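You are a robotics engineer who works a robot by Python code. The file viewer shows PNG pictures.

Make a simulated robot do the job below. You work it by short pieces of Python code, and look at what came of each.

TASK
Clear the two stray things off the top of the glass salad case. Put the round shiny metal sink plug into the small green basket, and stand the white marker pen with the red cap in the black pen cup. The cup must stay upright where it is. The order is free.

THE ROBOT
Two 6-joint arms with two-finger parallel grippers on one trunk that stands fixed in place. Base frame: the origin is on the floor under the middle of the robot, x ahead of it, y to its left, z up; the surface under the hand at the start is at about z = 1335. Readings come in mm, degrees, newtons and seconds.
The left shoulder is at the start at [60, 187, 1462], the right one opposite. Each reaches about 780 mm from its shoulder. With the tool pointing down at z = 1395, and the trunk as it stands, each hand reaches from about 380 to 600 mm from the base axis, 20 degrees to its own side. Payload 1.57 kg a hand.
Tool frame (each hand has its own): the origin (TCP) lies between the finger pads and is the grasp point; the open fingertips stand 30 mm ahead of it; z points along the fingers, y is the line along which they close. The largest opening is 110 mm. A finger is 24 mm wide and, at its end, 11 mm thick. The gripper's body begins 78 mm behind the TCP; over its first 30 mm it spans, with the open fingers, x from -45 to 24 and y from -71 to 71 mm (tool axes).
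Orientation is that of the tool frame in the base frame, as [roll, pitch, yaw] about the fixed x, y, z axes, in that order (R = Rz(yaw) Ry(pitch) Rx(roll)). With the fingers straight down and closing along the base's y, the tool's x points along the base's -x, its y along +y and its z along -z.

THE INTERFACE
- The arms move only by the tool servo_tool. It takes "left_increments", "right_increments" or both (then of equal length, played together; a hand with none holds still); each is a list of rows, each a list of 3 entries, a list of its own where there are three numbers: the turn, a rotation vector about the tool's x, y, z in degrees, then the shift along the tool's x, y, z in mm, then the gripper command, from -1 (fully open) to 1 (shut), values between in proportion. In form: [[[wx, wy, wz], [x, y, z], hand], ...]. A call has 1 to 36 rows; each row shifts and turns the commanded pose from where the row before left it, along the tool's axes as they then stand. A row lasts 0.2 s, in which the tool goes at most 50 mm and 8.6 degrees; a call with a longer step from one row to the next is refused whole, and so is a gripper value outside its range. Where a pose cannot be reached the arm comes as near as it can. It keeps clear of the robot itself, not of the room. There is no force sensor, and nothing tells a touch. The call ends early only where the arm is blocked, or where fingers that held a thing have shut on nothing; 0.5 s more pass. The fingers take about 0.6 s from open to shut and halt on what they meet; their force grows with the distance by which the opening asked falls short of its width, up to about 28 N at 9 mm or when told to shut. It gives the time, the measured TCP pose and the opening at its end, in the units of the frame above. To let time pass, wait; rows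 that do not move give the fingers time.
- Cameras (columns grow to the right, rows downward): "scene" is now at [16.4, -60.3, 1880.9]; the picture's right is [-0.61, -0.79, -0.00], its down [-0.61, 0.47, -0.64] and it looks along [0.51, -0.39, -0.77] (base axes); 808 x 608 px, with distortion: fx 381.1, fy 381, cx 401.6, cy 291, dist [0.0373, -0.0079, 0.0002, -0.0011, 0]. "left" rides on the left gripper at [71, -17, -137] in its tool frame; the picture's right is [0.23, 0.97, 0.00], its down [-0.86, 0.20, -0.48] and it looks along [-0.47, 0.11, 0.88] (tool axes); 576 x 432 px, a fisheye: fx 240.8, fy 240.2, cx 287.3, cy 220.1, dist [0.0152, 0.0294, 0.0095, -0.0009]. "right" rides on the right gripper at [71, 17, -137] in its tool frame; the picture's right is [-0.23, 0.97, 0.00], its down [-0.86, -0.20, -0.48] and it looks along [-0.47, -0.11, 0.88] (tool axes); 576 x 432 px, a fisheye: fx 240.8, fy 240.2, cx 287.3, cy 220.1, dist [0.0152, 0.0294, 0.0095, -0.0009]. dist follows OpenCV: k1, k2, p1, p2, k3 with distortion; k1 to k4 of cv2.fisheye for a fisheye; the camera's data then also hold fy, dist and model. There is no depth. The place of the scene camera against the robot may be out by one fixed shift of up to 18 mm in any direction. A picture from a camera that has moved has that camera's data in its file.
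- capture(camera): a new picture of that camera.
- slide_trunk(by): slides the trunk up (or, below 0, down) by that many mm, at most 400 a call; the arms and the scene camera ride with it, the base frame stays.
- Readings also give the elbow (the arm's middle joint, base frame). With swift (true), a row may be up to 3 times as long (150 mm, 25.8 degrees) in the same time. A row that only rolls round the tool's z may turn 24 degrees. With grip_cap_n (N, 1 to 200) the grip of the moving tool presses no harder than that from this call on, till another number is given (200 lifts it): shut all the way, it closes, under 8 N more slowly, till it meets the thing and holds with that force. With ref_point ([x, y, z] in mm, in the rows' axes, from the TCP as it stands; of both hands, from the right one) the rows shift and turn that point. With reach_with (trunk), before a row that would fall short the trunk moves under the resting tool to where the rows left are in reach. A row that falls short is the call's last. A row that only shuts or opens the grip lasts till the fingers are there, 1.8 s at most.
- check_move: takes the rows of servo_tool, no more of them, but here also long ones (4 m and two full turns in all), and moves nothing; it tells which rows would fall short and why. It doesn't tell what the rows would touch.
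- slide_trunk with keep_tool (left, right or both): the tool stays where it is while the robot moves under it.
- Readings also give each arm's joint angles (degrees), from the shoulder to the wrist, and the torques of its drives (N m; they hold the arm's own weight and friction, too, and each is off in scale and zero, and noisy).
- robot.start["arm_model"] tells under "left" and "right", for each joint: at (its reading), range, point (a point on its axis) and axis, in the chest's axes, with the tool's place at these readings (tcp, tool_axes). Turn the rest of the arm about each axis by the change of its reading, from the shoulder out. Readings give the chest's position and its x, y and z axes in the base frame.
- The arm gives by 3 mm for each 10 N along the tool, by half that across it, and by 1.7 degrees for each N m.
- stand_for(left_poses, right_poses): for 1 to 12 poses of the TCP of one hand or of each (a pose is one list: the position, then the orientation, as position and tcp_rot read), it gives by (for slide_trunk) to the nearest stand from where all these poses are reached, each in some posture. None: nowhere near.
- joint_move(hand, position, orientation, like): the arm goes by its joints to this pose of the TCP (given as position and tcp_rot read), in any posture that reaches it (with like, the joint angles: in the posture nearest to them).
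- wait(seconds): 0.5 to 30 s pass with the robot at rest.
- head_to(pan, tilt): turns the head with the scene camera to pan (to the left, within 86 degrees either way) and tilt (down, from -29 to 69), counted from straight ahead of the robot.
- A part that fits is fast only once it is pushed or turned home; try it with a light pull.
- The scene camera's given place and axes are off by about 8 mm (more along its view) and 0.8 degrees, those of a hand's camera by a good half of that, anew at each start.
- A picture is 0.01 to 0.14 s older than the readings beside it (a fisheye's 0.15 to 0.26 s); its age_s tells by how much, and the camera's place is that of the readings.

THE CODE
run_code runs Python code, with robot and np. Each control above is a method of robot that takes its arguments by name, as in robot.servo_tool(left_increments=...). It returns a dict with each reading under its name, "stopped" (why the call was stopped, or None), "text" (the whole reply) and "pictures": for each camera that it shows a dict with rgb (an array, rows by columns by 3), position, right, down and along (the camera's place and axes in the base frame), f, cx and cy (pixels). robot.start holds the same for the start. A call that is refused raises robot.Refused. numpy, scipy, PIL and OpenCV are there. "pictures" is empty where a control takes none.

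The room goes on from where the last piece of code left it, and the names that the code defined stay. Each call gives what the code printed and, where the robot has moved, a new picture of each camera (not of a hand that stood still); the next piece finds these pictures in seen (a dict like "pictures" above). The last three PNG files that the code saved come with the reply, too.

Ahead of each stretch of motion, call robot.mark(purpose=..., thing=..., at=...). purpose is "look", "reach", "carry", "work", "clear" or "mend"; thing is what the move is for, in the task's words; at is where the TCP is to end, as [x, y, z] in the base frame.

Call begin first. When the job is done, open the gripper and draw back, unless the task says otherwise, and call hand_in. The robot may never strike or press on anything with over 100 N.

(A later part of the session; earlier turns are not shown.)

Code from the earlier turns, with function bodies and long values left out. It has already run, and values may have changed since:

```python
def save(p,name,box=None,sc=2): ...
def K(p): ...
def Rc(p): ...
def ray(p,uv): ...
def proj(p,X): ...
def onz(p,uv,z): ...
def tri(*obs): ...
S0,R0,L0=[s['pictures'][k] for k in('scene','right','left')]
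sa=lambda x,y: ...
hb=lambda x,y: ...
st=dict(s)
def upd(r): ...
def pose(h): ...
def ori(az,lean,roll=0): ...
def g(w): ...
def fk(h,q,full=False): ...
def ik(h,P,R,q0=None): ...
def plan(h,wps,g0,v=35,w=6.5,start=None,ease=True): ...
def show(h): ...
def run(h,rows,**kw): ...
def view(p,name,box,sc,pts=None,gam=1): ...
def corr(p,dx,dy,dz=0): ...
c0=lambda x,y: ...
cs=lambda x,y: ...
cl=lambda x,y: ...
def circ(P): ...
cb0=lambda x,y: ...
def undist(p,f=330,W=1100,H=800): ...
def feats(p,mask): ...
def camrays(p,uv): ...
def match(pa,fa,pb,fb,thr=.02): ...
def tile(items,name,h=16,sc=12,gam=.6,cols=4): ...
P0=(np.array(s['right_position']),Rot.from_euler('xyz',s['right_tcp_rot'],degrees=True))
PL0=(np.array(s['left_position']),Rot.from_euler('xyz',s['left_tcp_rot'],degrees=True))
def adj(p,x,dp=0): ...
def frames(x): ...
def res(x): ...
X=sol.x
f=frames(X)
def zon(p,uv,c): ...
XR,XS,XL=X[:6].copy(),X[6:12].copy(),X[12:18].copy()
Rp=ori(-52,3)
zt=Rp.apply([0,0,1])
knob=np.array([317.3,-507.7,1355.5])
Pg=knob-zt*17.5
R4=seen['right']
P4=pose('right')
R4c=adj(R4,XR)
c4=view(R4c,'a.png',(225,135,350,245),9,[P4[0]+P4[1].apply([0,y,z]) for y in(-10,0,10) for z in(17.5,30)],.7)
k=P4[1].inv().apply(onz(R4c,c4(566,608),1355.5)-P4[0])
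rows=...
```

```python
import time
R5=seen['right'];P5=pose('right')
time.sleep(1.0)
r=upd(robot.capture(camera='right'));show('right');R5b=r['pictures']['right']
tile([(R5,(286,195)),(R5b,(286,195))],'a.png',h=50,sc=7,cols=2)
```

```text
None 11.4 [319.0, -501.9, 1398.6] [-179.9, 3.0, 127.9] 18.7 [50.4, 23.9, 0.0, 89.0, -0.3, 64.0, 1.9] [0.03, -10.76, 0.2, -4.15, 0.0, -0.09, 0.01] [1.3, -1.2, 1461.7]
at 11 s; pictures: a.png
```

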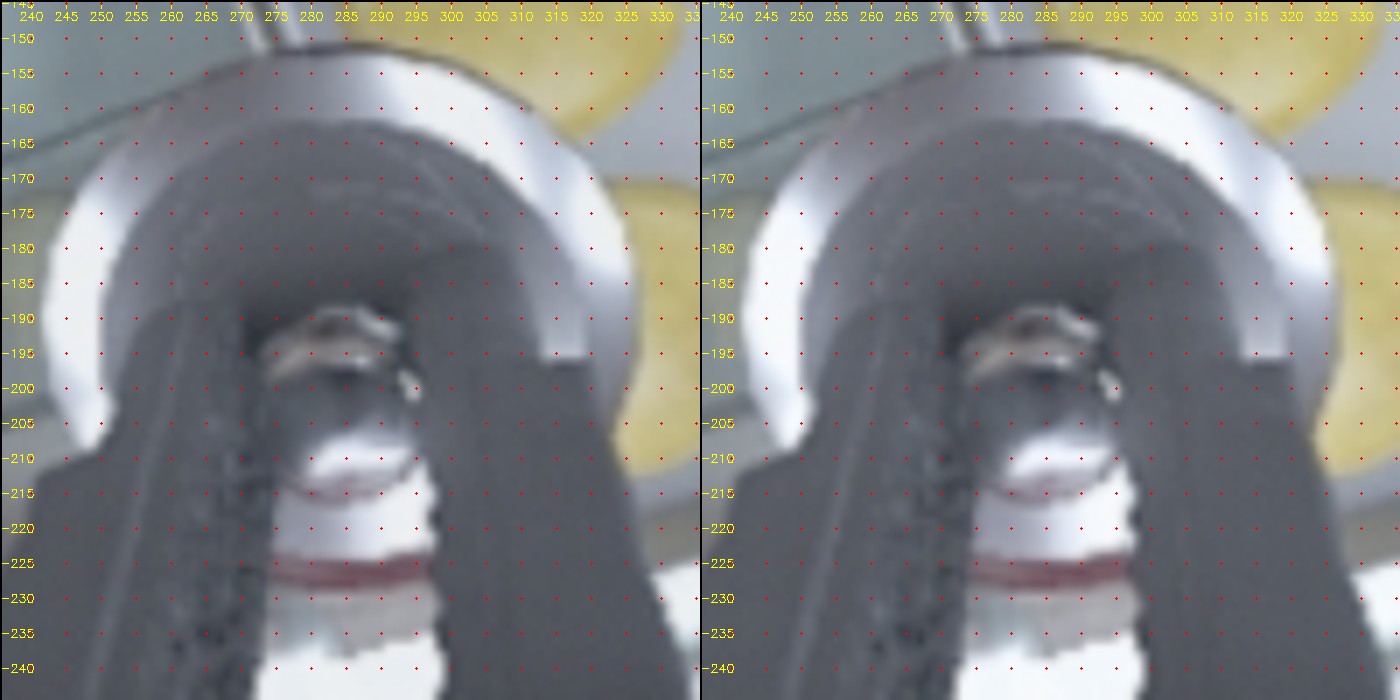

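```python
robot.mark(purpose='carry',thing='sink plug',at=[197,-724,1380])
wps=[((295,-522,1455),ori(-55,7),1),((232,-615,1482),ori(-68,13),1),((197,-714,1466),ori(-75.5,17),1)]
rows,pp,rr=plan('right',wps,1,v=28)
print(robot.check_move(right_increments=rows)['text'],ik('right',pp[-1],rr[-1]))
r=run('right',rows)
```

```text
every row is in reach (array([75.5, 45.4,  0. , 38.6, -0. , 79. ,  0. ]), np.float64(9.766108010406031e-14))
None 15.1 [197.1, -712.6, 1465.4] [-179.9, 16.8, 104.9] 18.7 [75.3, 43.3, 0.0, 42.2, -0.1, 77.5, -0.2] [-0.31, -14.46, 0.2, -4.29, -0.03, -0.46, 0.04] [0.9, -3.1, 1462.1]
at 15 s; pictures: scene, right
```

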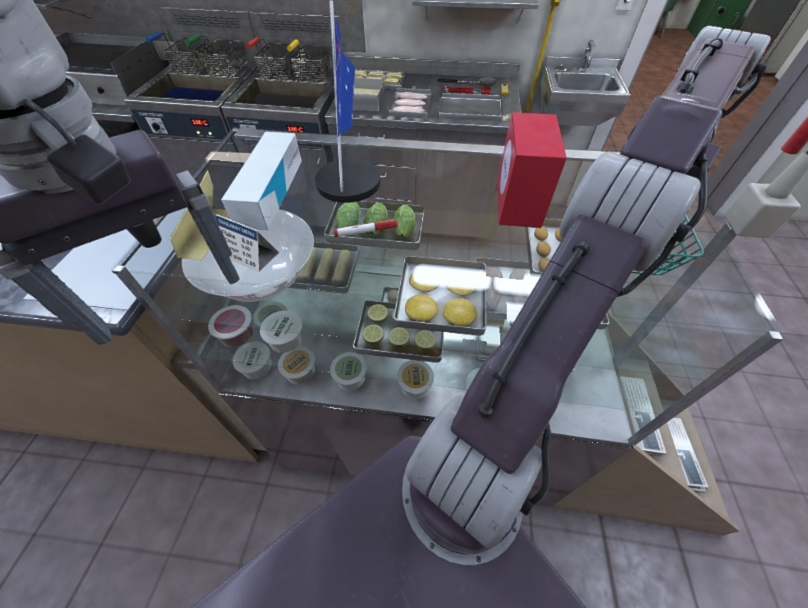

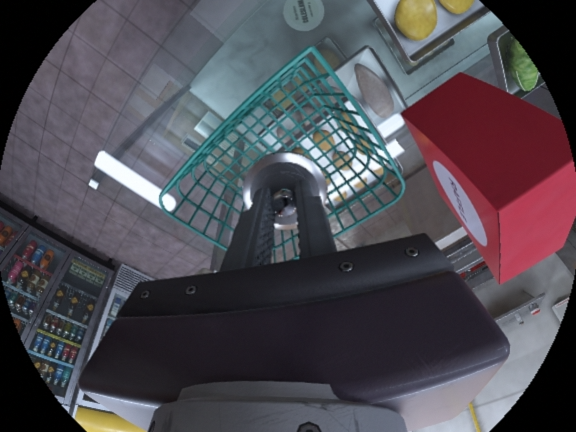

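```python
R6=seen['right'];S6=seen['scene'];P6=pose('right');R6c=adj(R6,XR)
for a,b in [((180,122),(161,200)),((722,430),(312,48)),((585,928),(403,188))]: print(tri((f[0],cb0(*a)),(R6c,b)))
rows,pp,rr=plan('right',[((197,-721,1381),ori(-75.5,10.5),1)],1,v=22)
print(robot.check_move(right_increments=rows)['text'],ik('right',pp[-1],rr[-1]))
r=run('right',rows)
if r['stopped'] is None:
    robot.mark(purpose='clear',thing='sink plug',at=[190,-690,1470])
    r=run('right',[[[0,0,0],[0,0,0],g(44)]])
```

```text
(array([  78.8, -746.2, 1408.8]), array([2.9, 2.9]))
(array([ 211.3, -614. , 1413.8]), array([3., 3.]))
(array([ 311.6, -723.3, 1417.5]), array([0.2, 0.2]))
every row is in reach (array([75.6, 54.6,  0. , 38.5, -0. , 76.4, -0.1]), np.float64(2.347392697610625e-13))
None 16.7 [197.8, -722.8, 1383.2] [179.8, 10.9, 104.3] 18.7 [75.7, 54.1, 0.0, 38.9, 0.2, 75.9, -0.1] [0.23, -14.81, 0.14, -4.71, 0.01, -0.19, -0.01] [0.9, -3.0, 1462.1]
None 17.3 [198.3, -722.8, 1382.8] [179.8, 10.9, 104.3] 43.7 [75.6, 54.5, 0.0, 38.1, 0.2, 76.4, 0.0] [-0.16, -15.44, 0.13, -4.12, 0.0, -0.3, 0.01] [1.0, -3.2, 1462.1]
at 17 s; pictures: scene, right
```

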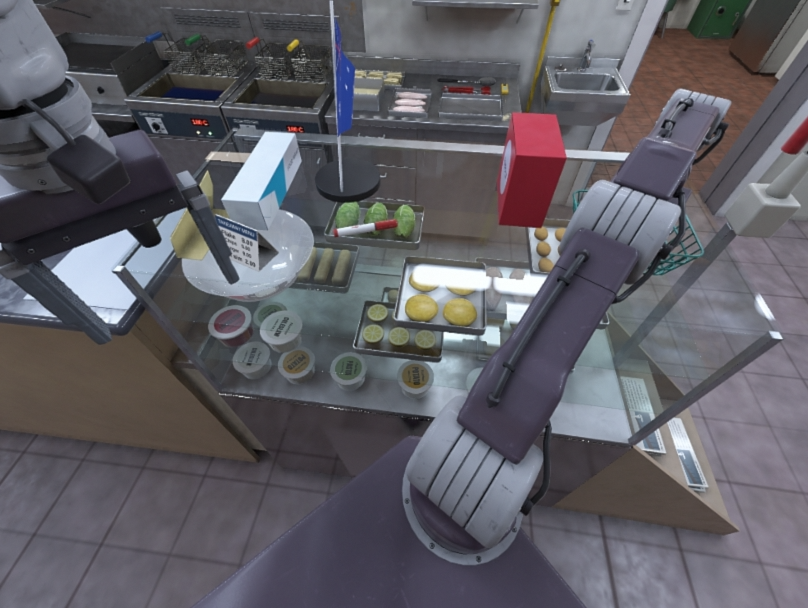

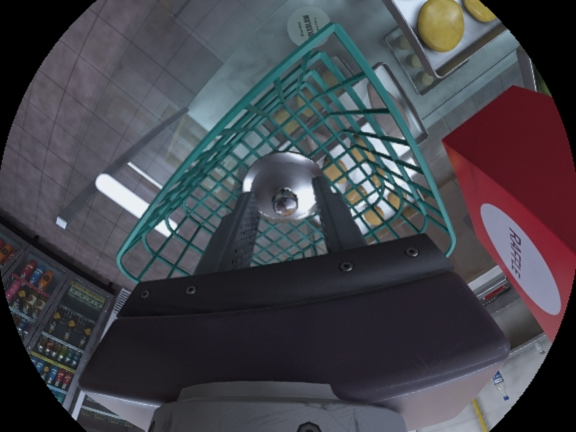

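```python
R7=seen['right'];P7=pose('right')
robot.mark(purpose='look',thing='black pen cup',at=st['right_position'])
r=upd(robot.head_to(pan=-10,tilt=42));print(r['text'][-300:])
```

```text
4, -0.1]
right_joint torques: [-0.1, -15.26, 0.22, -4.11, 0.0, -0.27, 0.01]
right_elbow: [124.0, -430.5, 1601.3]
trunk travel left (down, up): [-990.0, 0.0]
chest position: [0.9, -3.1, 1462.1]
chest axes: [[1.0, 0.0, -0.0003], [0.0, 1.0, 0.0022], [0.0003, -0.0022, 1.0]]
head pan, tilt: [-10.0, 42.0]
at 19 s; pictures: scene
```

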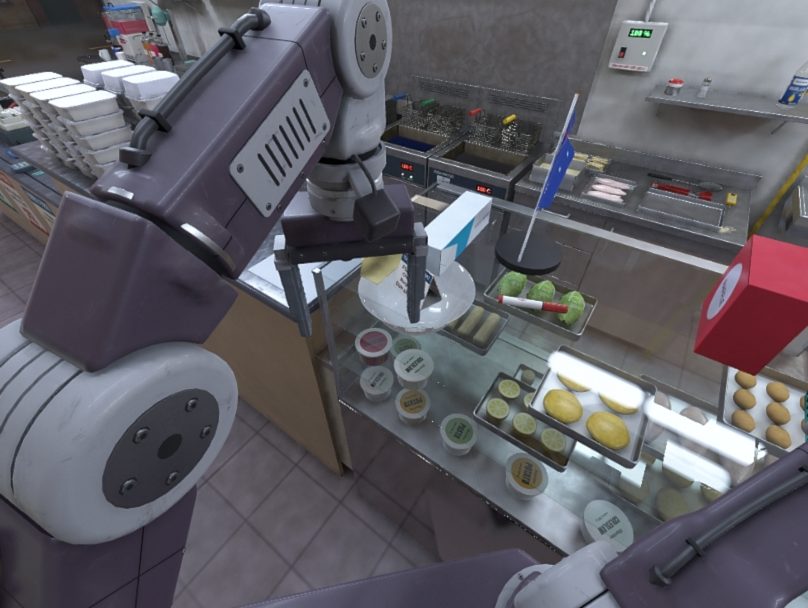

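```python
S8=seen['scene']
cup=np.array([790,-18,1400.])
def camat(h,P,R):
    p=dict(R0 if h=='right' else L0);Pr,Rr=(P0 if h=='right' else PL0);D=R*Rr.inv()
    p['position']=P+D.apply(p['position']-Pr)
    for k in('right','down','along'):p[k]=D.apply(p[k])
    return p
for P,R in [((570,210,1545),ori(-35,45)),((560,200,1560),ori(-20,55)),((580,190,1550),ori(-15,60)),((600,200,1540),ori(-25,65)),((600,200,1540),ori(-30,70))]:
    P=np.array(P,float);c=camat('left',P,R);print(ik('left',P,R),c['position'],proj(c,[cup,cup+[0,0,60]]).ravel())
```

```text
(array([ 18.5,  21.5,   0. ,  76. ,  41.4,  59.4, -67.8]), np.float64(3.2457984852640907e-13)) [ 439.9  279.5 1591.5] [245.7 187.5 239.2 214.8]
(array([ 14.8,   8.1,   0. ,  98.9,  53.1,  35.8, -68.9]), np.float64(3.4761782129932146e-13)) [ 410.9  235.4 1580.4] [221.  142.3 213.1 170.4]
(array([ 10.6,   9. ,   0. , 104.1,  67.9,  23.8, -79.4]), np.float64(3.1155372020327066e-13)) [ 427.2  212.6 1557.1] [208.8 124.1 200.1 154.9]
(array([  17.5,   17.4,    0. ,   99.2,   82.7,   38.2, -101.9]), np.float64(4.932984367874751e-13)) [ 453.4  248.8 1533.7] [225.5 119.3 217.4 150.9]
(array([  20.6,   20.4,    0. ,   99.4,   90. ,   46.6, -112.5]), np.float64(4.81770737563949e-13)) [ 459.2  260.8 1520.3] [241.1 108.9 233.4 140.7]
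at 19 s; pictures: none, as the robot has not moved
```

```python
rl,pl,_=plan('left',[((570,210,1545),ori(-35,45),-1)],-1,v=42,w=7)
rrw,pp,rr=plan('right',[((195,-708,1465),ori(-75.5,16),g(44)),((212,-640,1515),ori(-71,16),g(44))],g(44),v=21)
while len(rrw)<len(rl): rrw.append([[0,0,0],[0,0,0],g(44)])
while len(rl)<len(rrw): rl.append([[0,0,0],[0,0,0],-1])
c=robot.check_move(left_increments=rl,right_increments=rrw)['text'];print(c,len(rl))
if 'every row' in c:
    robot.mark(purpose='clear',thing='sink plug',at=[212,-640,1515])
    r=upd(robot.servo_tool(left_increments=rl,right_increments=rrw));show('left');show('right')
```

```text
every row is in reach 11
None 21.9 [569.1, 212.2, 1547.6] [179.9, 44.9, 144.9] 109.8 [18.8, 21.0, 0.0, 75.9, 41.1, 60.0, -67.6] [0.88, -9.32, -0.49, -4.99, 1.01, -0.43, 0.07] [0.5, -1.3, 1461.6]
None 21.9 [212.3, -639.2, 1514.5] [179.9, 15.8, 108.8] 43.7 [71.7, 27.2, 0.0, 59.4, 0.3, 77.6, -0.5] [0.07, -11.23, 0.18, -4.43, -0.02, -0.34, 0.02] [0.5, -1.3, 1461.6]
at 22 s; pictures: scene, right, left
```

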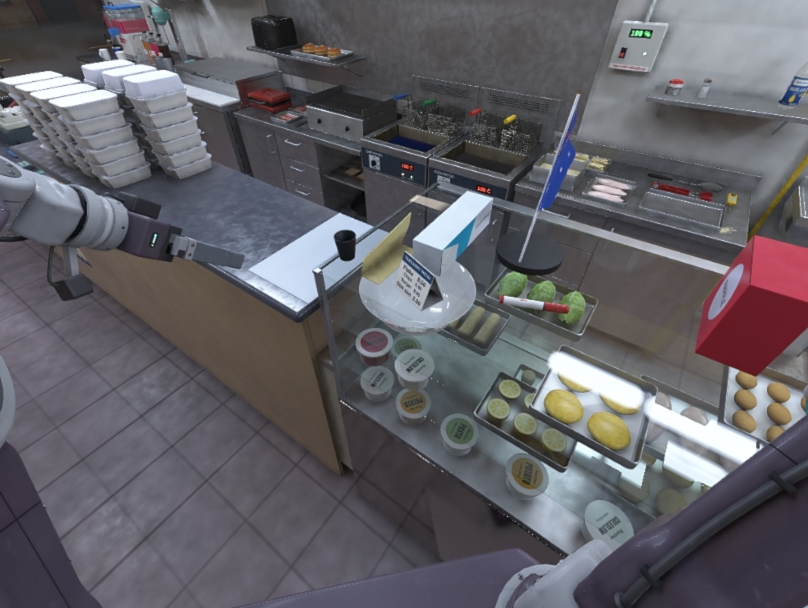

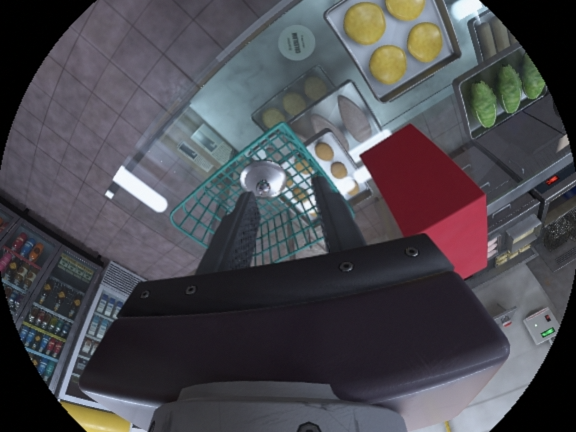

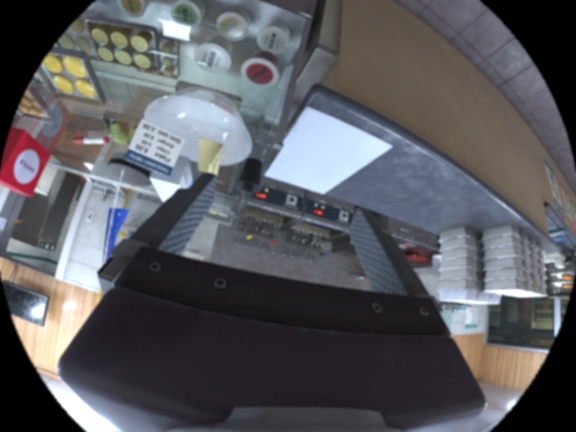

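```python
S9=seen['scene'];R9=seen['right'];L9=seen['left'];P9=pose('right');PL9=pose('left')
S9c,R9c,L9c=adj(S9,XS),adj(R9,XR),adj(L9,XL)
s9=view(S9c,'a.png',(305,185,505,325),7,None,.75)
l9=view(L9c,'b.png',(115,110,285,215),8,None,.6)
r1=view(f[1],'c.png',(425,180,565,315),8,None,.7)
```

```text
at 22 s; pictures: a.png, b.png, c.png
```

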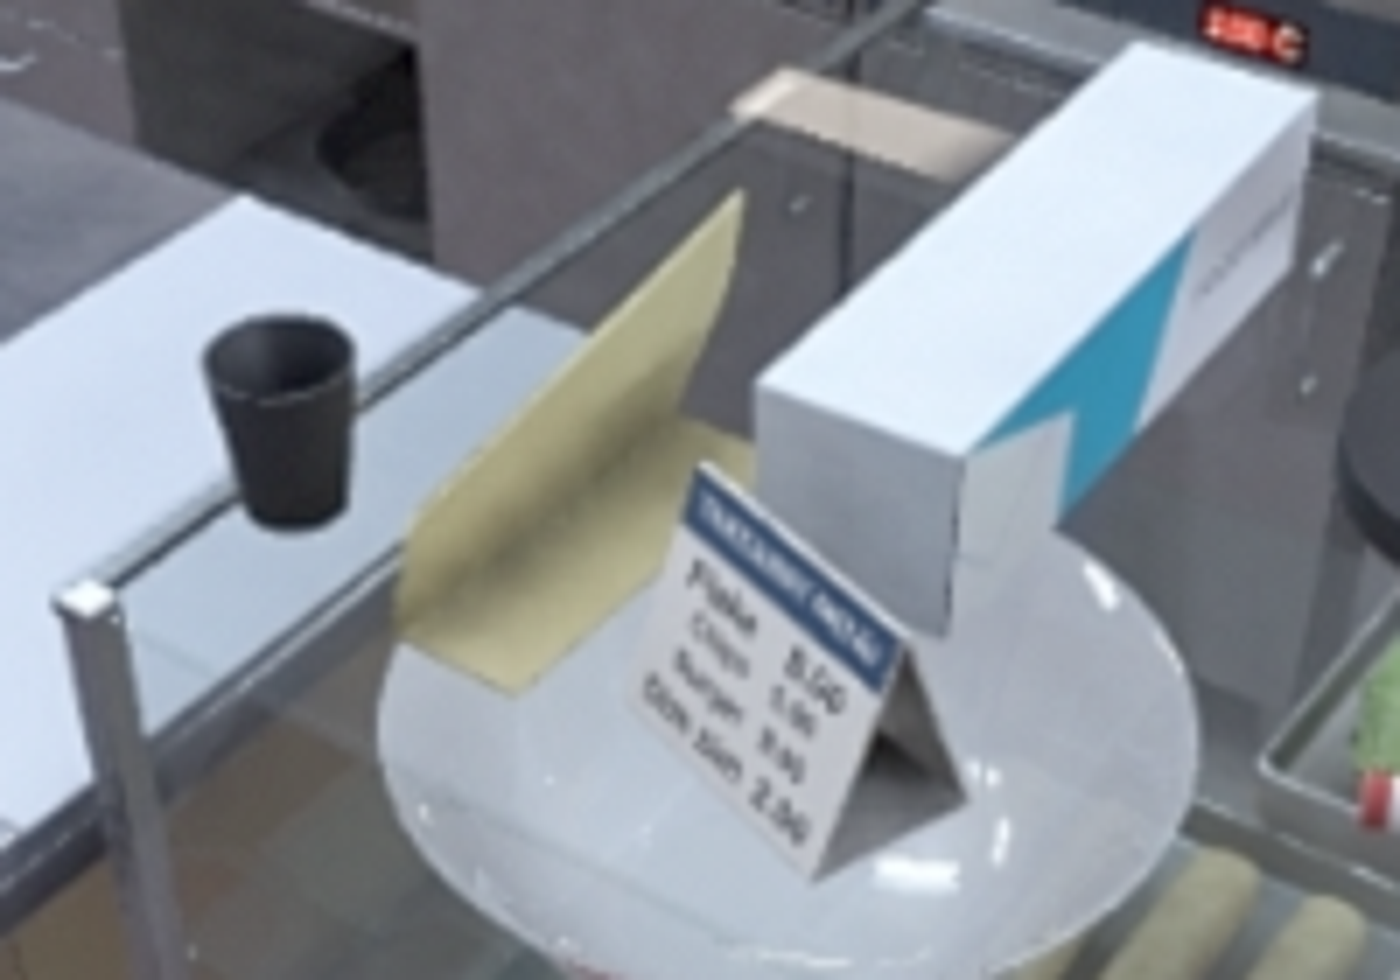

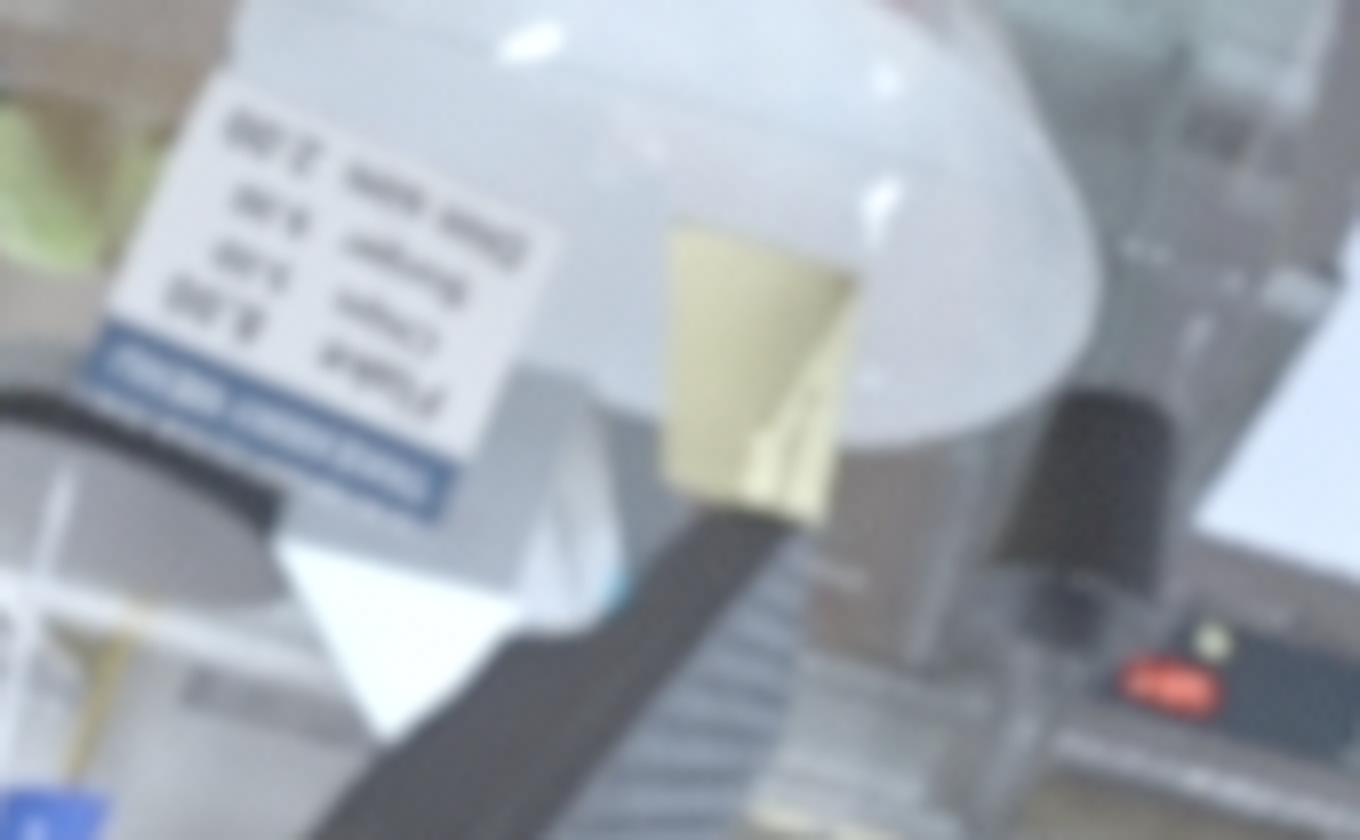

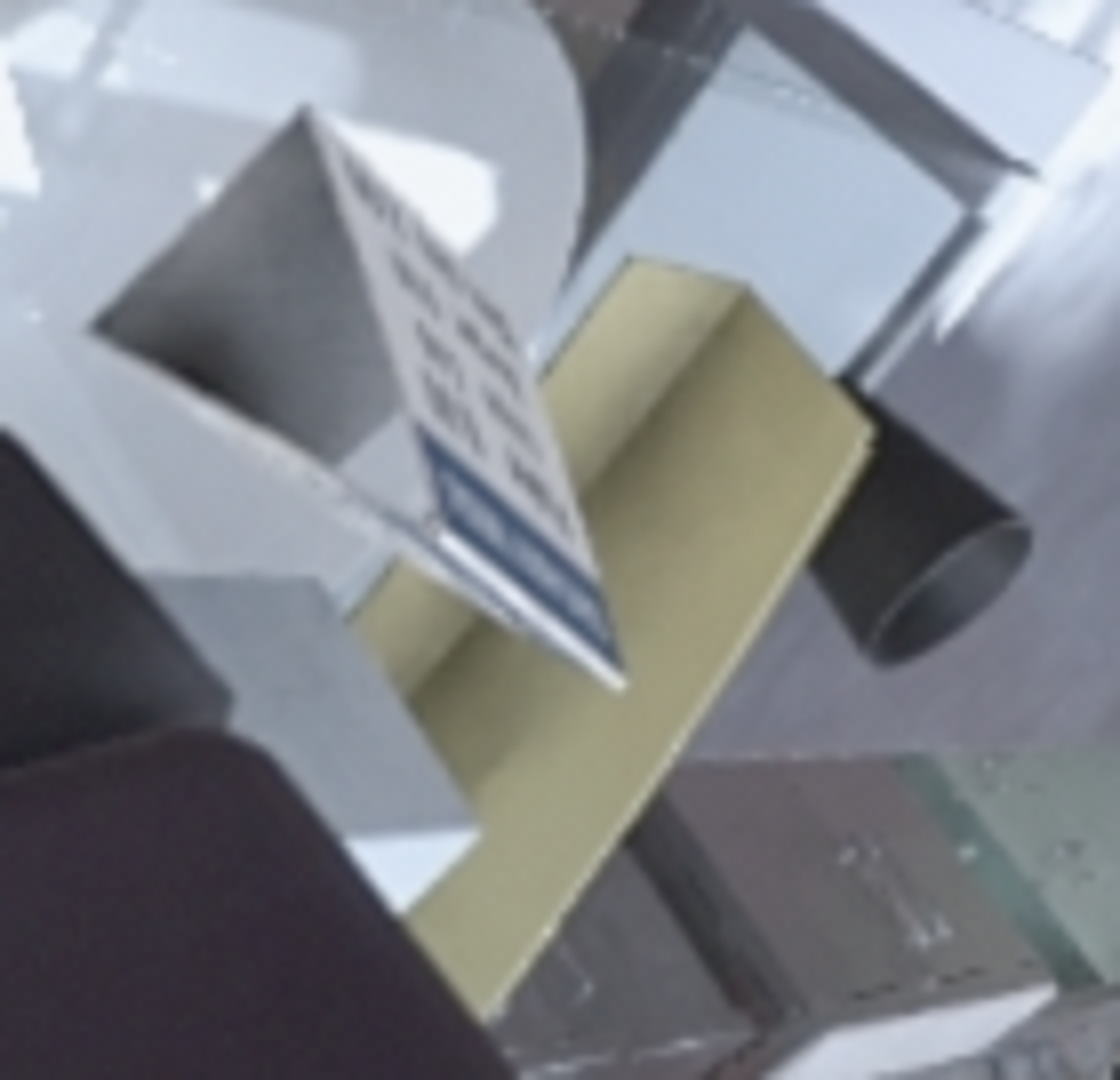

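```python
T3=lambda a,b,c:tri(*([(S9c,s9(*a))]+([(L9c,l9(*b))] if b else [])+([(f[1],r1(*c))] if c else [])))
for n,a in dict(rim=((280,358),(1065,608),(952,592)),cupbase=((295,500),(1112,425),None),ybase1=((518,695),(672,222),(630,257)),ybase2=((397,635),(862,275),(750,283)),ytop=((412,520),(825,525),(873,437)),ytop2=((742,188),None,(488,1020)),
  menutopL=((703,462),(438,527),(624,688)),menutopR=((905,640),(70,390),(440,540)),menubase=((812,882),(220,70),(308,105)),menubase2=((968,802),None,(88,328)),boxtop=((757,382),(520,597),(480,830)),boxtop2=((962,455),(275,540),None),post=((86,600),None,(1015,190))).items(): print(n,T3(*a))
for z in(1400,1405,1410): print(circ([onz(S9c,s9(*u),z) for u in[(203,360),(285,313),(356,355),(272,403)]]))
print(circ([onz(S9c,s9(*u),1335) for u in[(244,505),(295,532),(347,500)]]))
print('flag top',tri((S9c,(577,95)),(adj(S6,XS),(333,1))),'pole base',tri((S9c,(521,258)),(f[3],(522,171)),(L9c,l9(65,468))))
print('flag low',tri((S9c,(541,208)),(L9c,(110,209)),(f[3],(558,228))),tri((S9c,(550,208)),(L9c,(128,209)),(f[3],(533,246))))
print('red top',tri((S9c,(754,236)),(adj(S6,XS),(513,113))),tri((adj(S6,XS),(566,158)),(R6c,(499,210)),(R9c,(426,227))),tri((adj(S6,XS),(515,155)),(R6c,(573,158)),(R9c,(486,195))))
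R5c=adj(R5,XR)
m5=view(R5c,'a.png',(462,132,572,232),9)
m3=view(f[3],'b.png',(445,82,540,160),10)
m9=view(S9c,'c.png',(490,280,580,325),11)
```

```text
rim (array([ 795.5,  -13.5, 1394.8]), array([3.2, 1.8, 1.9]))
cupbase (array([ 798.8,  -15.2, 1335.1]), array([0.4, 0.4]))
ybase1 (array([ 680.3,  -75.8, 1336.5]), array([2.2, 1.1, 1.5]))
ybase2 (array([ 715.8,  -40. , 1337.2]), array([2.9, 1.5, 1.9]))
ytop (array([ 724.3,  -44.9, 1387.9]), array([ 9.9, 14.5,  7.9]))
ytop2 (array([ 804.3, -170. , 1432.3]), array([7.1, 7.1]))
menutopL (array([ 685.6, -136.2, 1415.8]), array([2.9, 2.3, 1.9]))
menutopR (array([ 593.2, -177.9, 1417.3]), array([1. , 0.7, 0.8]))
menubase (array([ 582.3, -150.6, 1336.2]), array([2. , 1.1, 1.4]))
menubase2 (array([ 599.6, -203.9, 1343. ]), array([1.2, 1.2]))
boxtop (array([ 734.9, -162.9, 1408.6]), array([2.7, 1.5, 1.9]))
boxtop2 (array([ 684.3, -219.8, 1408.9]), array([1.2, 1.2]))
post (array([ 757.1,   57.8, 1333. ]), array([1.5, 1.5]))
(array([791.2, -16.1]), np.float64(25.6), array([-0.6,  0.5, -0.6,  0.6]))
(array([783.7, -16.1]), np.float64(25.4), array([-0.6,  0.5, -0.6,  0.6]))
(array([776.2, -16.2]), np.float64(25.1), array([-0.6,  0.5, -0.5,  0.5]))
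(array([799.2, -15.4]), np.float64(17.8), array([ 0.,  0., -0.]))
flag top (array([ 773.4, -491.3, 1676.1]), array([0.7, 0.7])) pole base (array([ 680.7, -406.2, 1359.1]), array([4.9, 2.7, 2.5]))
flag low (array([ 699.6, -434.5, 1473.4]), array([5.5, 2.8, 8.1])) (array([ 773.8, -493.2, 1437.3]), array([11.2,  9.8,  6. ]))
red top (array([ 479.1, -701.7, 1521. ]), array([0.2, 0.2])) (array([ 326. , -662.3, 1508.9]), array([ 6.4, 10.1, 15.6])) (array([ 404.7, -628.6, 1491.1]), array([3.7, 6.8, 9.5]))
at 22 s; pictures: a.png, b.png, c.png
```

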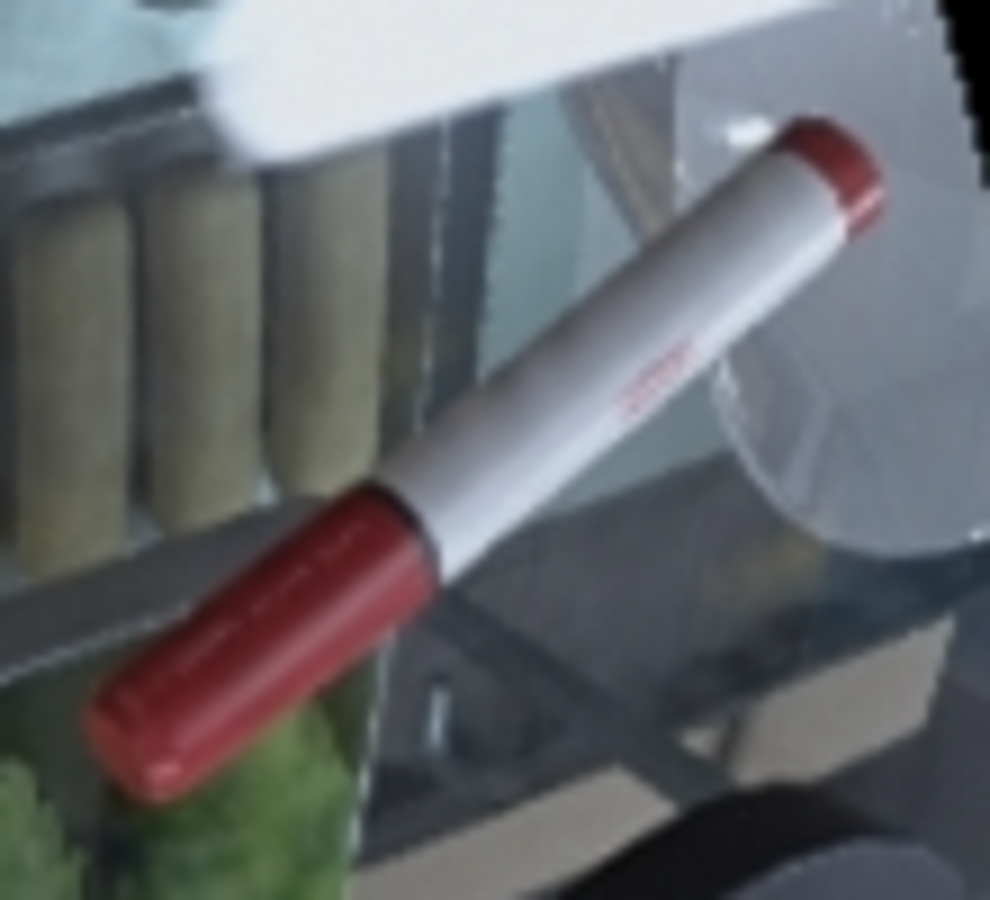

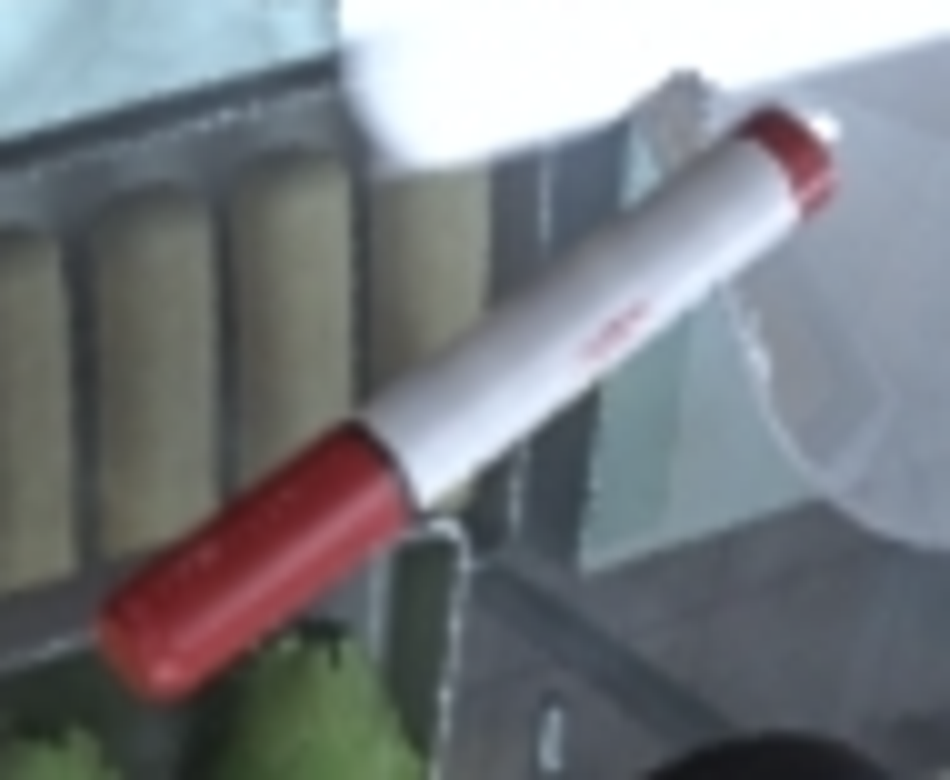

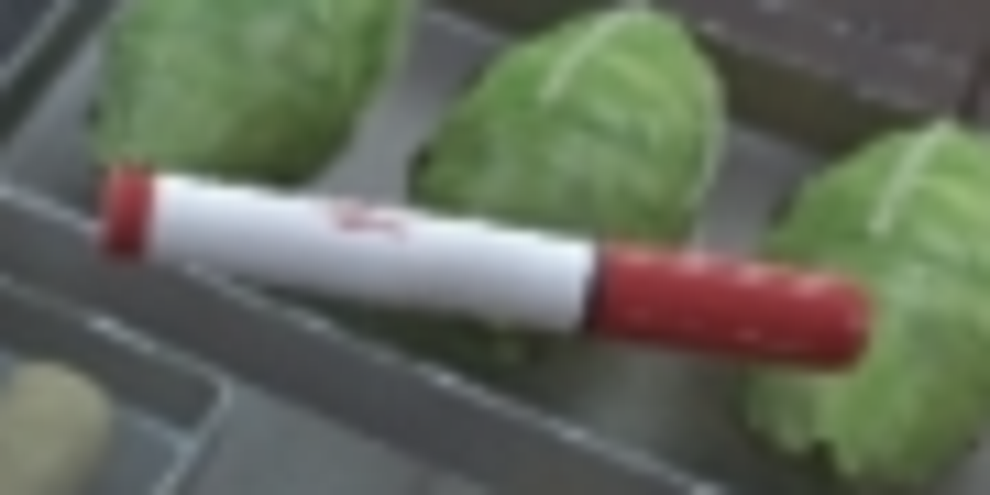

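```python
print('cap',tri((R5c,m5(118,762)),(f[3],m3(122,665)),(S9c,m9(868,322))))
print('joint',tri((R5c,m5(403,533)),(f[3],m3(383,468)),(S9c,m9(595,286))))
print('tail',tri((R5c,m5(845,160)),(f[3],m3(808,145)),(S9c,m9(103,212))))
for z in(1342,1344):
    print([onz(R5c,m5(*u),z) for u in[(118,762),(403,533),(845,160)]],[onz(f[3],m3(*u),z) for u in[(122,665),(383,468),(808,145)]])
capE=np.array([525,-444,1343.]);tailE=np.array([580,-318,1343.]);ax=(tailE-capE)/np.linalg.norm(tailE-capE);azm=np.degrees(np.arctan2(ax[1],ax[0]))-90
Gp=capE+ax*25
for l in(2,3,4,5):
    R=ori(azm,l,90);print(l,ik('right',Gp-R.apply([0,0,23]),R,[26,50,0,40,0,80,-87]))
for h,l in((50,9),(60,10),(80,12)):
    R=ori(azm,l,90);print(h,l,ik('right',Gp+[0,0,h]-R.apply([0,0,23]),R,[26,50,0,40,0,80,-87]))
cupb=np.array([797.5,-15,1338.])
for az in(0,-5,-10):
  for ph,ro,h in((6,-17,0),(6,-10,75)):
    R=ori(az,90-ph,-ro);xx=R.apply([1,0,0]);d=xx.copy();d[2]=0;d/=np.linalg.norm(d)
    B=cupb+d*(6 if h==0 else 0)+[0,0,h+2];P=B-R.apply([113,0,23]);print(az,h,xx.round(2).tolist(),P,ik('right',P,R,[-20,60,0,40,90,30,-110]))
```

```text
cap (array([ 517.9, -441.5, 1351.4]), array([3.8, 3.7, 1.8]))
joint (array([ 534.7, -396.5, 1353.1]), array([3.3, 3.2, 1.2]))
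tail (array([ 573.7, -317.4, 1349.2]), array([3.1, 3.1, 0.9]))
[array([ 529.4, -438.2, 1342. ]), array([ 549.1, -391.2, 1342. ]), array([ 584.4, -309.9, 1342. ])] [array([ 525.7, -445.1, 1342. ]), array([ 546.1, -398.1, 1342. ]), array([ 581.8, -317.5, 1342. ])]
[array([ 526.9, -438.1, 1344. ]), array([ 546.4, -391.6, 1344. ]), array([ 581.3, -311.1, 1344. ])] [array([ 523.6, -445.1, 1344. ]), array([ 543.8, -398.3, 1344. ]), array([ 579.3, -318.4, 1344. ])]
2 (array([26.3, 65.5,  0. , 18.6,  0.1, 93.9, 87.3]), np.float64(3.527969789499214e-13))
3 (array([26.3, 60.2,  0. , 29.7,  0.2, 87.1, 87.3]), np.float64(1.3818020695682416e-13))
4 (array([26.3, 57.3,  0. , 35.7,  0.2, 83. , 87.3]), np.float64(3.856429798479348e-13))
5 (array([26.3, 55. ,  0. , 40.4,  0.3, 79.6, 87.2]), np.float64(2.619049560664311e-13))
50 9 (array([26.4, 48.6,  0. , 42.2,  0.5, 80.2, 87.1]), np.float64(3.4790403989897546e-13))
60 10 (array([26.5, 47.2,  0. , 42.8,  0.5, 80. , 87.1]), np.float64(2.5978046460812567e-13))
80 12 (array([26.5, 44.6,  0. , 43.6,  0.6, 79.8, 87. ]), np.float64(4.0537224244645433e-13))
0 0 [-0.1, 0.29, -0.95] [ 784.   -42.4 1449.9] (array([-16.7,  61.8,   0. ,  57. ,  37.8, -27.8, -15.7]), np.float64(1.0758189446535041e-11))
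0 75 [-0.1, 0.17, -0.98] [ 786.3  -34.6 1528.1] (array([-17.5,  56.8,   0. ,  49. ,  61.9, -19.8, -48.6]), np.float64(3.560039581154682e-13))
-5 0 [-0.07, 0.3, -0.95] [ 781.6  -41.1 1449.9] (array([-19.2,  63.4,   0. ,  53.6,  51.8, -31.2, -27.7]), np.float64(6.185976522078295e-13))
-5 75 [-0.09, 0.18, -0.98] [ 784.6  -33.6 1528.1] (array([-19.8,  59.2,   0. ,  44.3,  75.4, -25.6, -61.2]), np.float64(5.3489421164848e-13))
-10 0 [-0.05, 0.31, -0.95] [ 779.4  -39.6 1449.9] (array([-21.5,  66. ,   0. ,  48. ,  64.2, -35.2, -38.7]), np.float64(2.6998910579771955e-13))
-10 75 [-0.07, 0.19, -0.98] [ 783.   -32.4 1528.1] (array([-22.1,  63.3,   0. ,  35.8,  86.7, -31.9, -72.4]), np.float64(3.17073976587294e-13))
at 22 s; pictures: none, as the robot has not moved
```

```python
Gp=np.array([537,-419,1343.])
Rh=ori(azm,9,90);Ph=Gp+[0,0,50]-Rh.apply([0,0,23])
wps=[((290,-505,1535),ori(-54,13,25),g(44)),((430,-425,1500),ori(-33,11,68),g(44)),(Ph,Rh,g(44))]
rows,pp,rr=plan('right',wps,g(44),v=38,w=7)
c=robot.check_move(right_increments=rows)['text'];print(c,len(rows))
if 'every row' in c:
    robot.mark(purpose='reach',thing='white marker pen with the red cap',at=(Gp+[0,0,23]).tolist())
    r=run('right',rows)
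```

```text
every row is in reach 14
None 26.0 [531.5, -417.5, 1415.5] [171.1, 0.1, 66.6] 43.7 [26.2, 47.1, 0.0, 45.1, 0.3, 78.8, 87.2] [0.16, -14.42, 0.15, -4.19, 0.08, -0.26, -0.02] [2.0, -0.4, 1460.8]
at 26 s; pictures: scene, right
```

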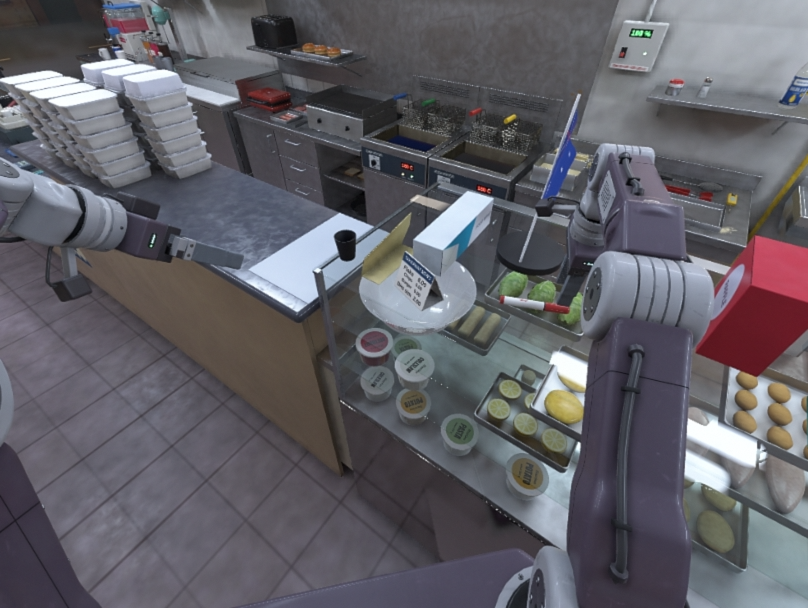

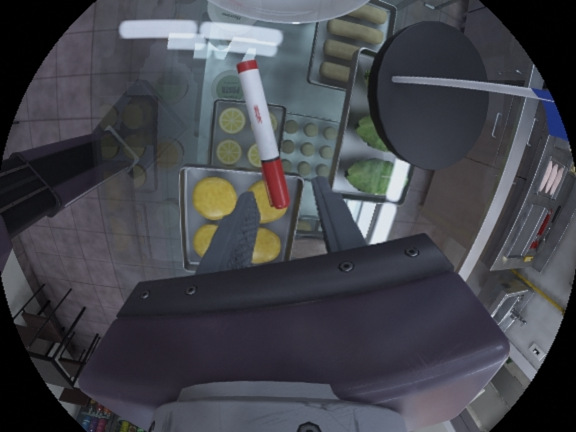

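```python
R10=seen['right'];S10=seen['scene'];P10=pose('right');R10c=adj(R10,XR)
m10=view(R10c,'a.png',(205,50,335,220),7,None,.8)
m4=view(R4c,'b.png',(478,145,576,240),10)
```

```text
at 26 s; pictures: a.png, b.png
```

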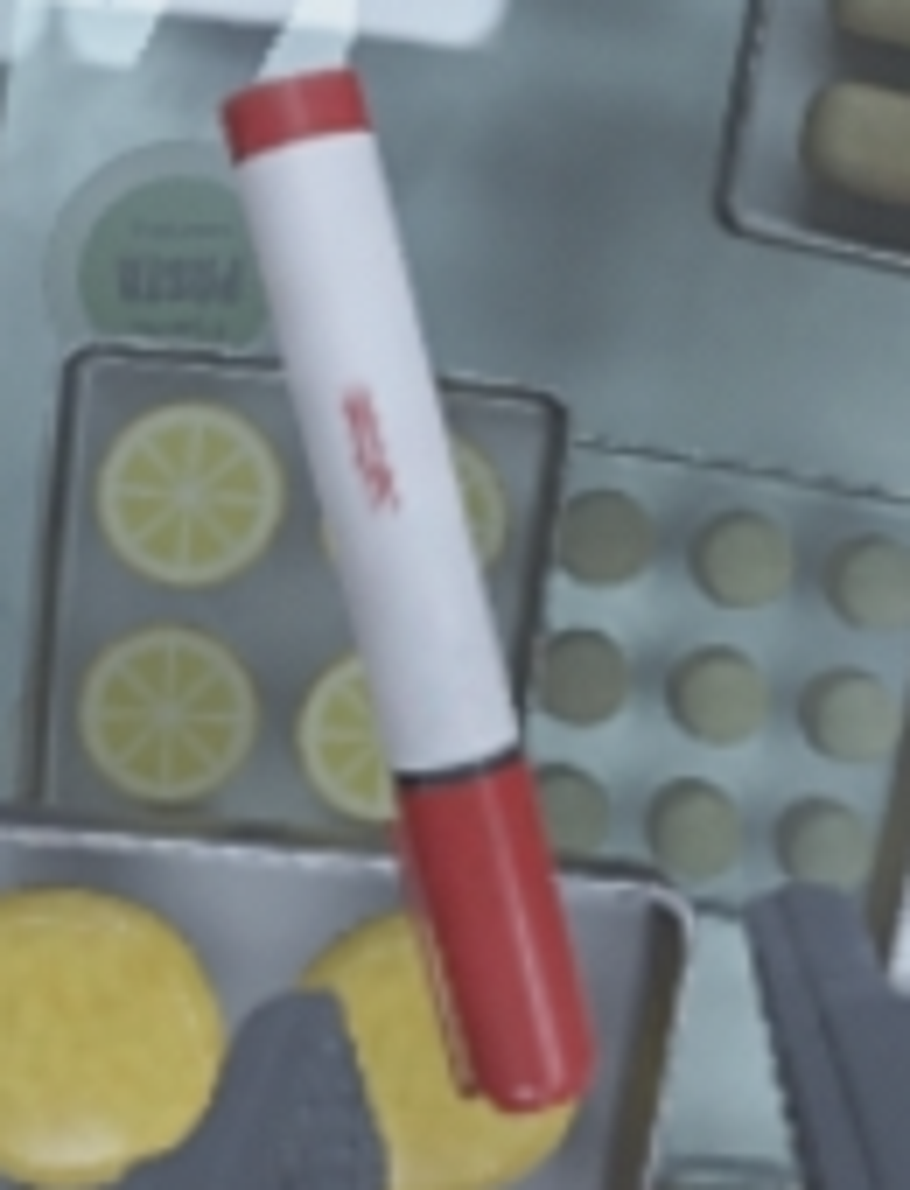

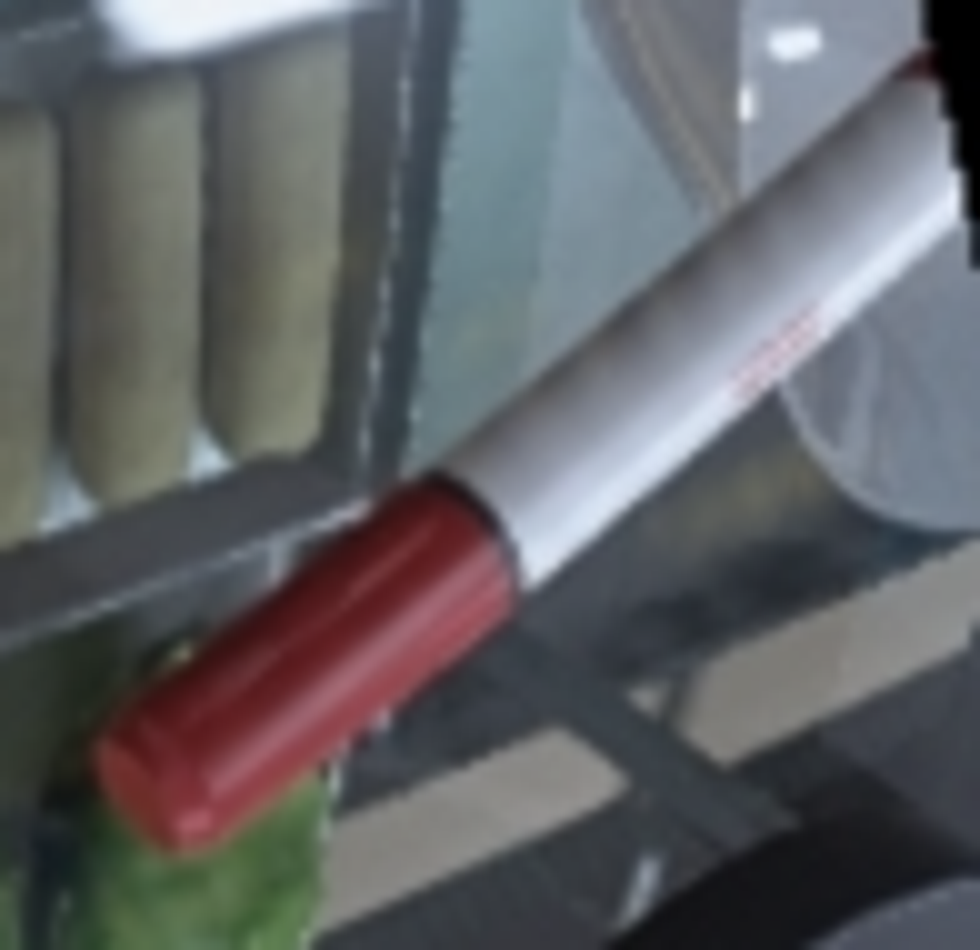

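```python
for z in(1341,1343,1345):
    a=[onz(R10c,m10(*u),z) for u in[(222,108),(357,68),(393,775),(520,752),(540,1095)]]
    print(z,(a[0]+a[1])/2,(a[2]+a[3])/2,a[4],np.linalg.norm(a[0]-a[1]),np.linalg.norm(a[2]-a[3]))
for o in [(R5c,m5(403,533)),(f[3],m3(383,468)),(R4c,m4(470,535)),(S9c,m9(595,286))]: print(tri((R10c,m10(456.5,763.5)),o))
```

```text
1341 [ 580.7 -314.8 1341. ] [ 544.2 -395.9 1341. ] [ 524.3 -440.5 1341. ] 16.879535145214962 16.763783981172466
1343 [ 580.5 -315.1 1343. ] [ 544.3 -395.5 1343. ] [ 524.6 -439.6 1343. ] 16.723584383583564 16.608902649595528
1345 [ 580.2 -315.4 1345. ] [ 544.4 -395.1 1345. ] [ 524.9 -438.8 1345. ] 16.567633621951956 16.45402131801872
(array([ 544.1, -393.4, 1346.2]), array([1.5, 1.5]))
(array([ 544.6, -396.9, 1342.7]), array([1.4, 1.4]))
(array([ 544.3, -394.5, 1345. ]), array([0.6, 0.6]))
(array([ 542.9, -398. , 1346.8]), array([3.6, 3.6]))
at 26 s; pictures: none, as the robot has not moved
```

```python
azm=65.8-90;Gp=np.array([534.2,-416,1343.3]);Rg=ori(azm,3.3,90);Pg=Gp-Rg.apply([0,0,22.8])
rows,pp,rr=plan('right',[(Pg,Rg,g(36))],g(44),v=18)
c=robot.check_move(right_increments=rows)['text'];print(c,len(rows),Pg)
if 'every row' in c:
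    r=run('right',rows)
```

```text
every row is in reach 5 [ 533.  -415.5 1366.1]
None 27.3 [533.9, -416.6, 1366.0] [176.5, 0.1, 65.9] 36.8 [25.8, 55.9, 0.0, 38.1, -0.1, 82.4, 88.3] [0.28, -12.89, 0.17, -3.14, 0.08, 0.11, -0.04] [2.3, -0.4, 1460.9]
at 27 s; pictures: scene, right
```

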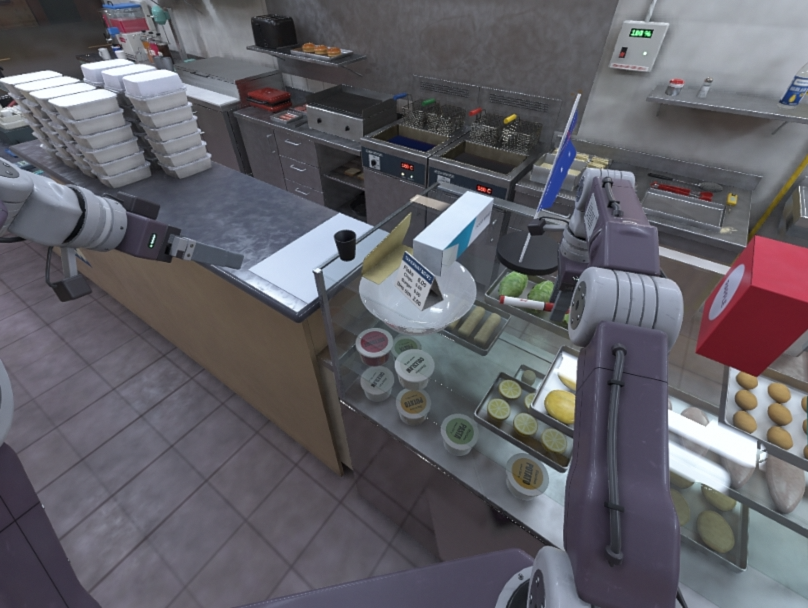

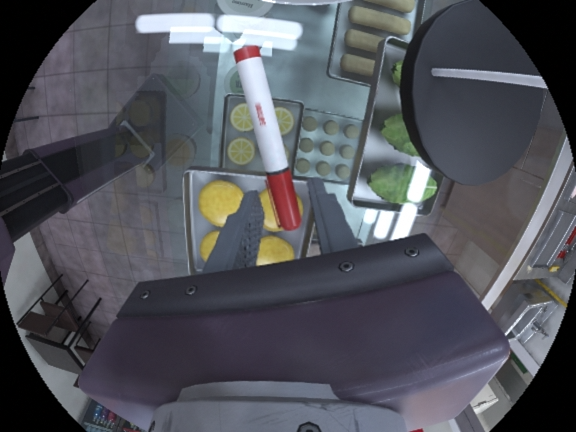

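```python
R11=seen['right'];P11=pose('right')
r=run('right',[[[0,0,0],[0,0,0],1]],grip_cap_n=16)
if 12<st['right_width']<24:
    robot.mark(purpose='carry',thing='white marker pen with the red cap',at=[782,-41,1448])
    Rh=ori(azm,8,90);Ph=Gp+[-3,1,38]-Rh.apply([0,0,23])
    rows,pp,rr=plan('right',[(Ph,Rh,1)],1,v=20)
    r=run('right',rows)
```

```text
None 28.8 [532.3, -414.8, 1365.8] [176.7, 0.0, 65.9] 19.2 [25.9, 56.0, 0.0, 38.0, 0.1, 82.7, 88.2] [-0.12, -13.78, 0.21, -3.76, 0.09, -0.52, 0.0] [1.8, -0.2, 1460.8]
None 30.1 [530.4, -415.2, 1403.5] [172.0, 0.1, 65.6] 19.2 [26.0, 47.0, 0.0, 47.4, 0.3, 77.5, 88.3] [0.05, -14.74, 0.16, -4.16, 0.02, -0.21, -0.02] [3.9, -0.3, 1461.8]
at 30 s; pictures: scene, right
```

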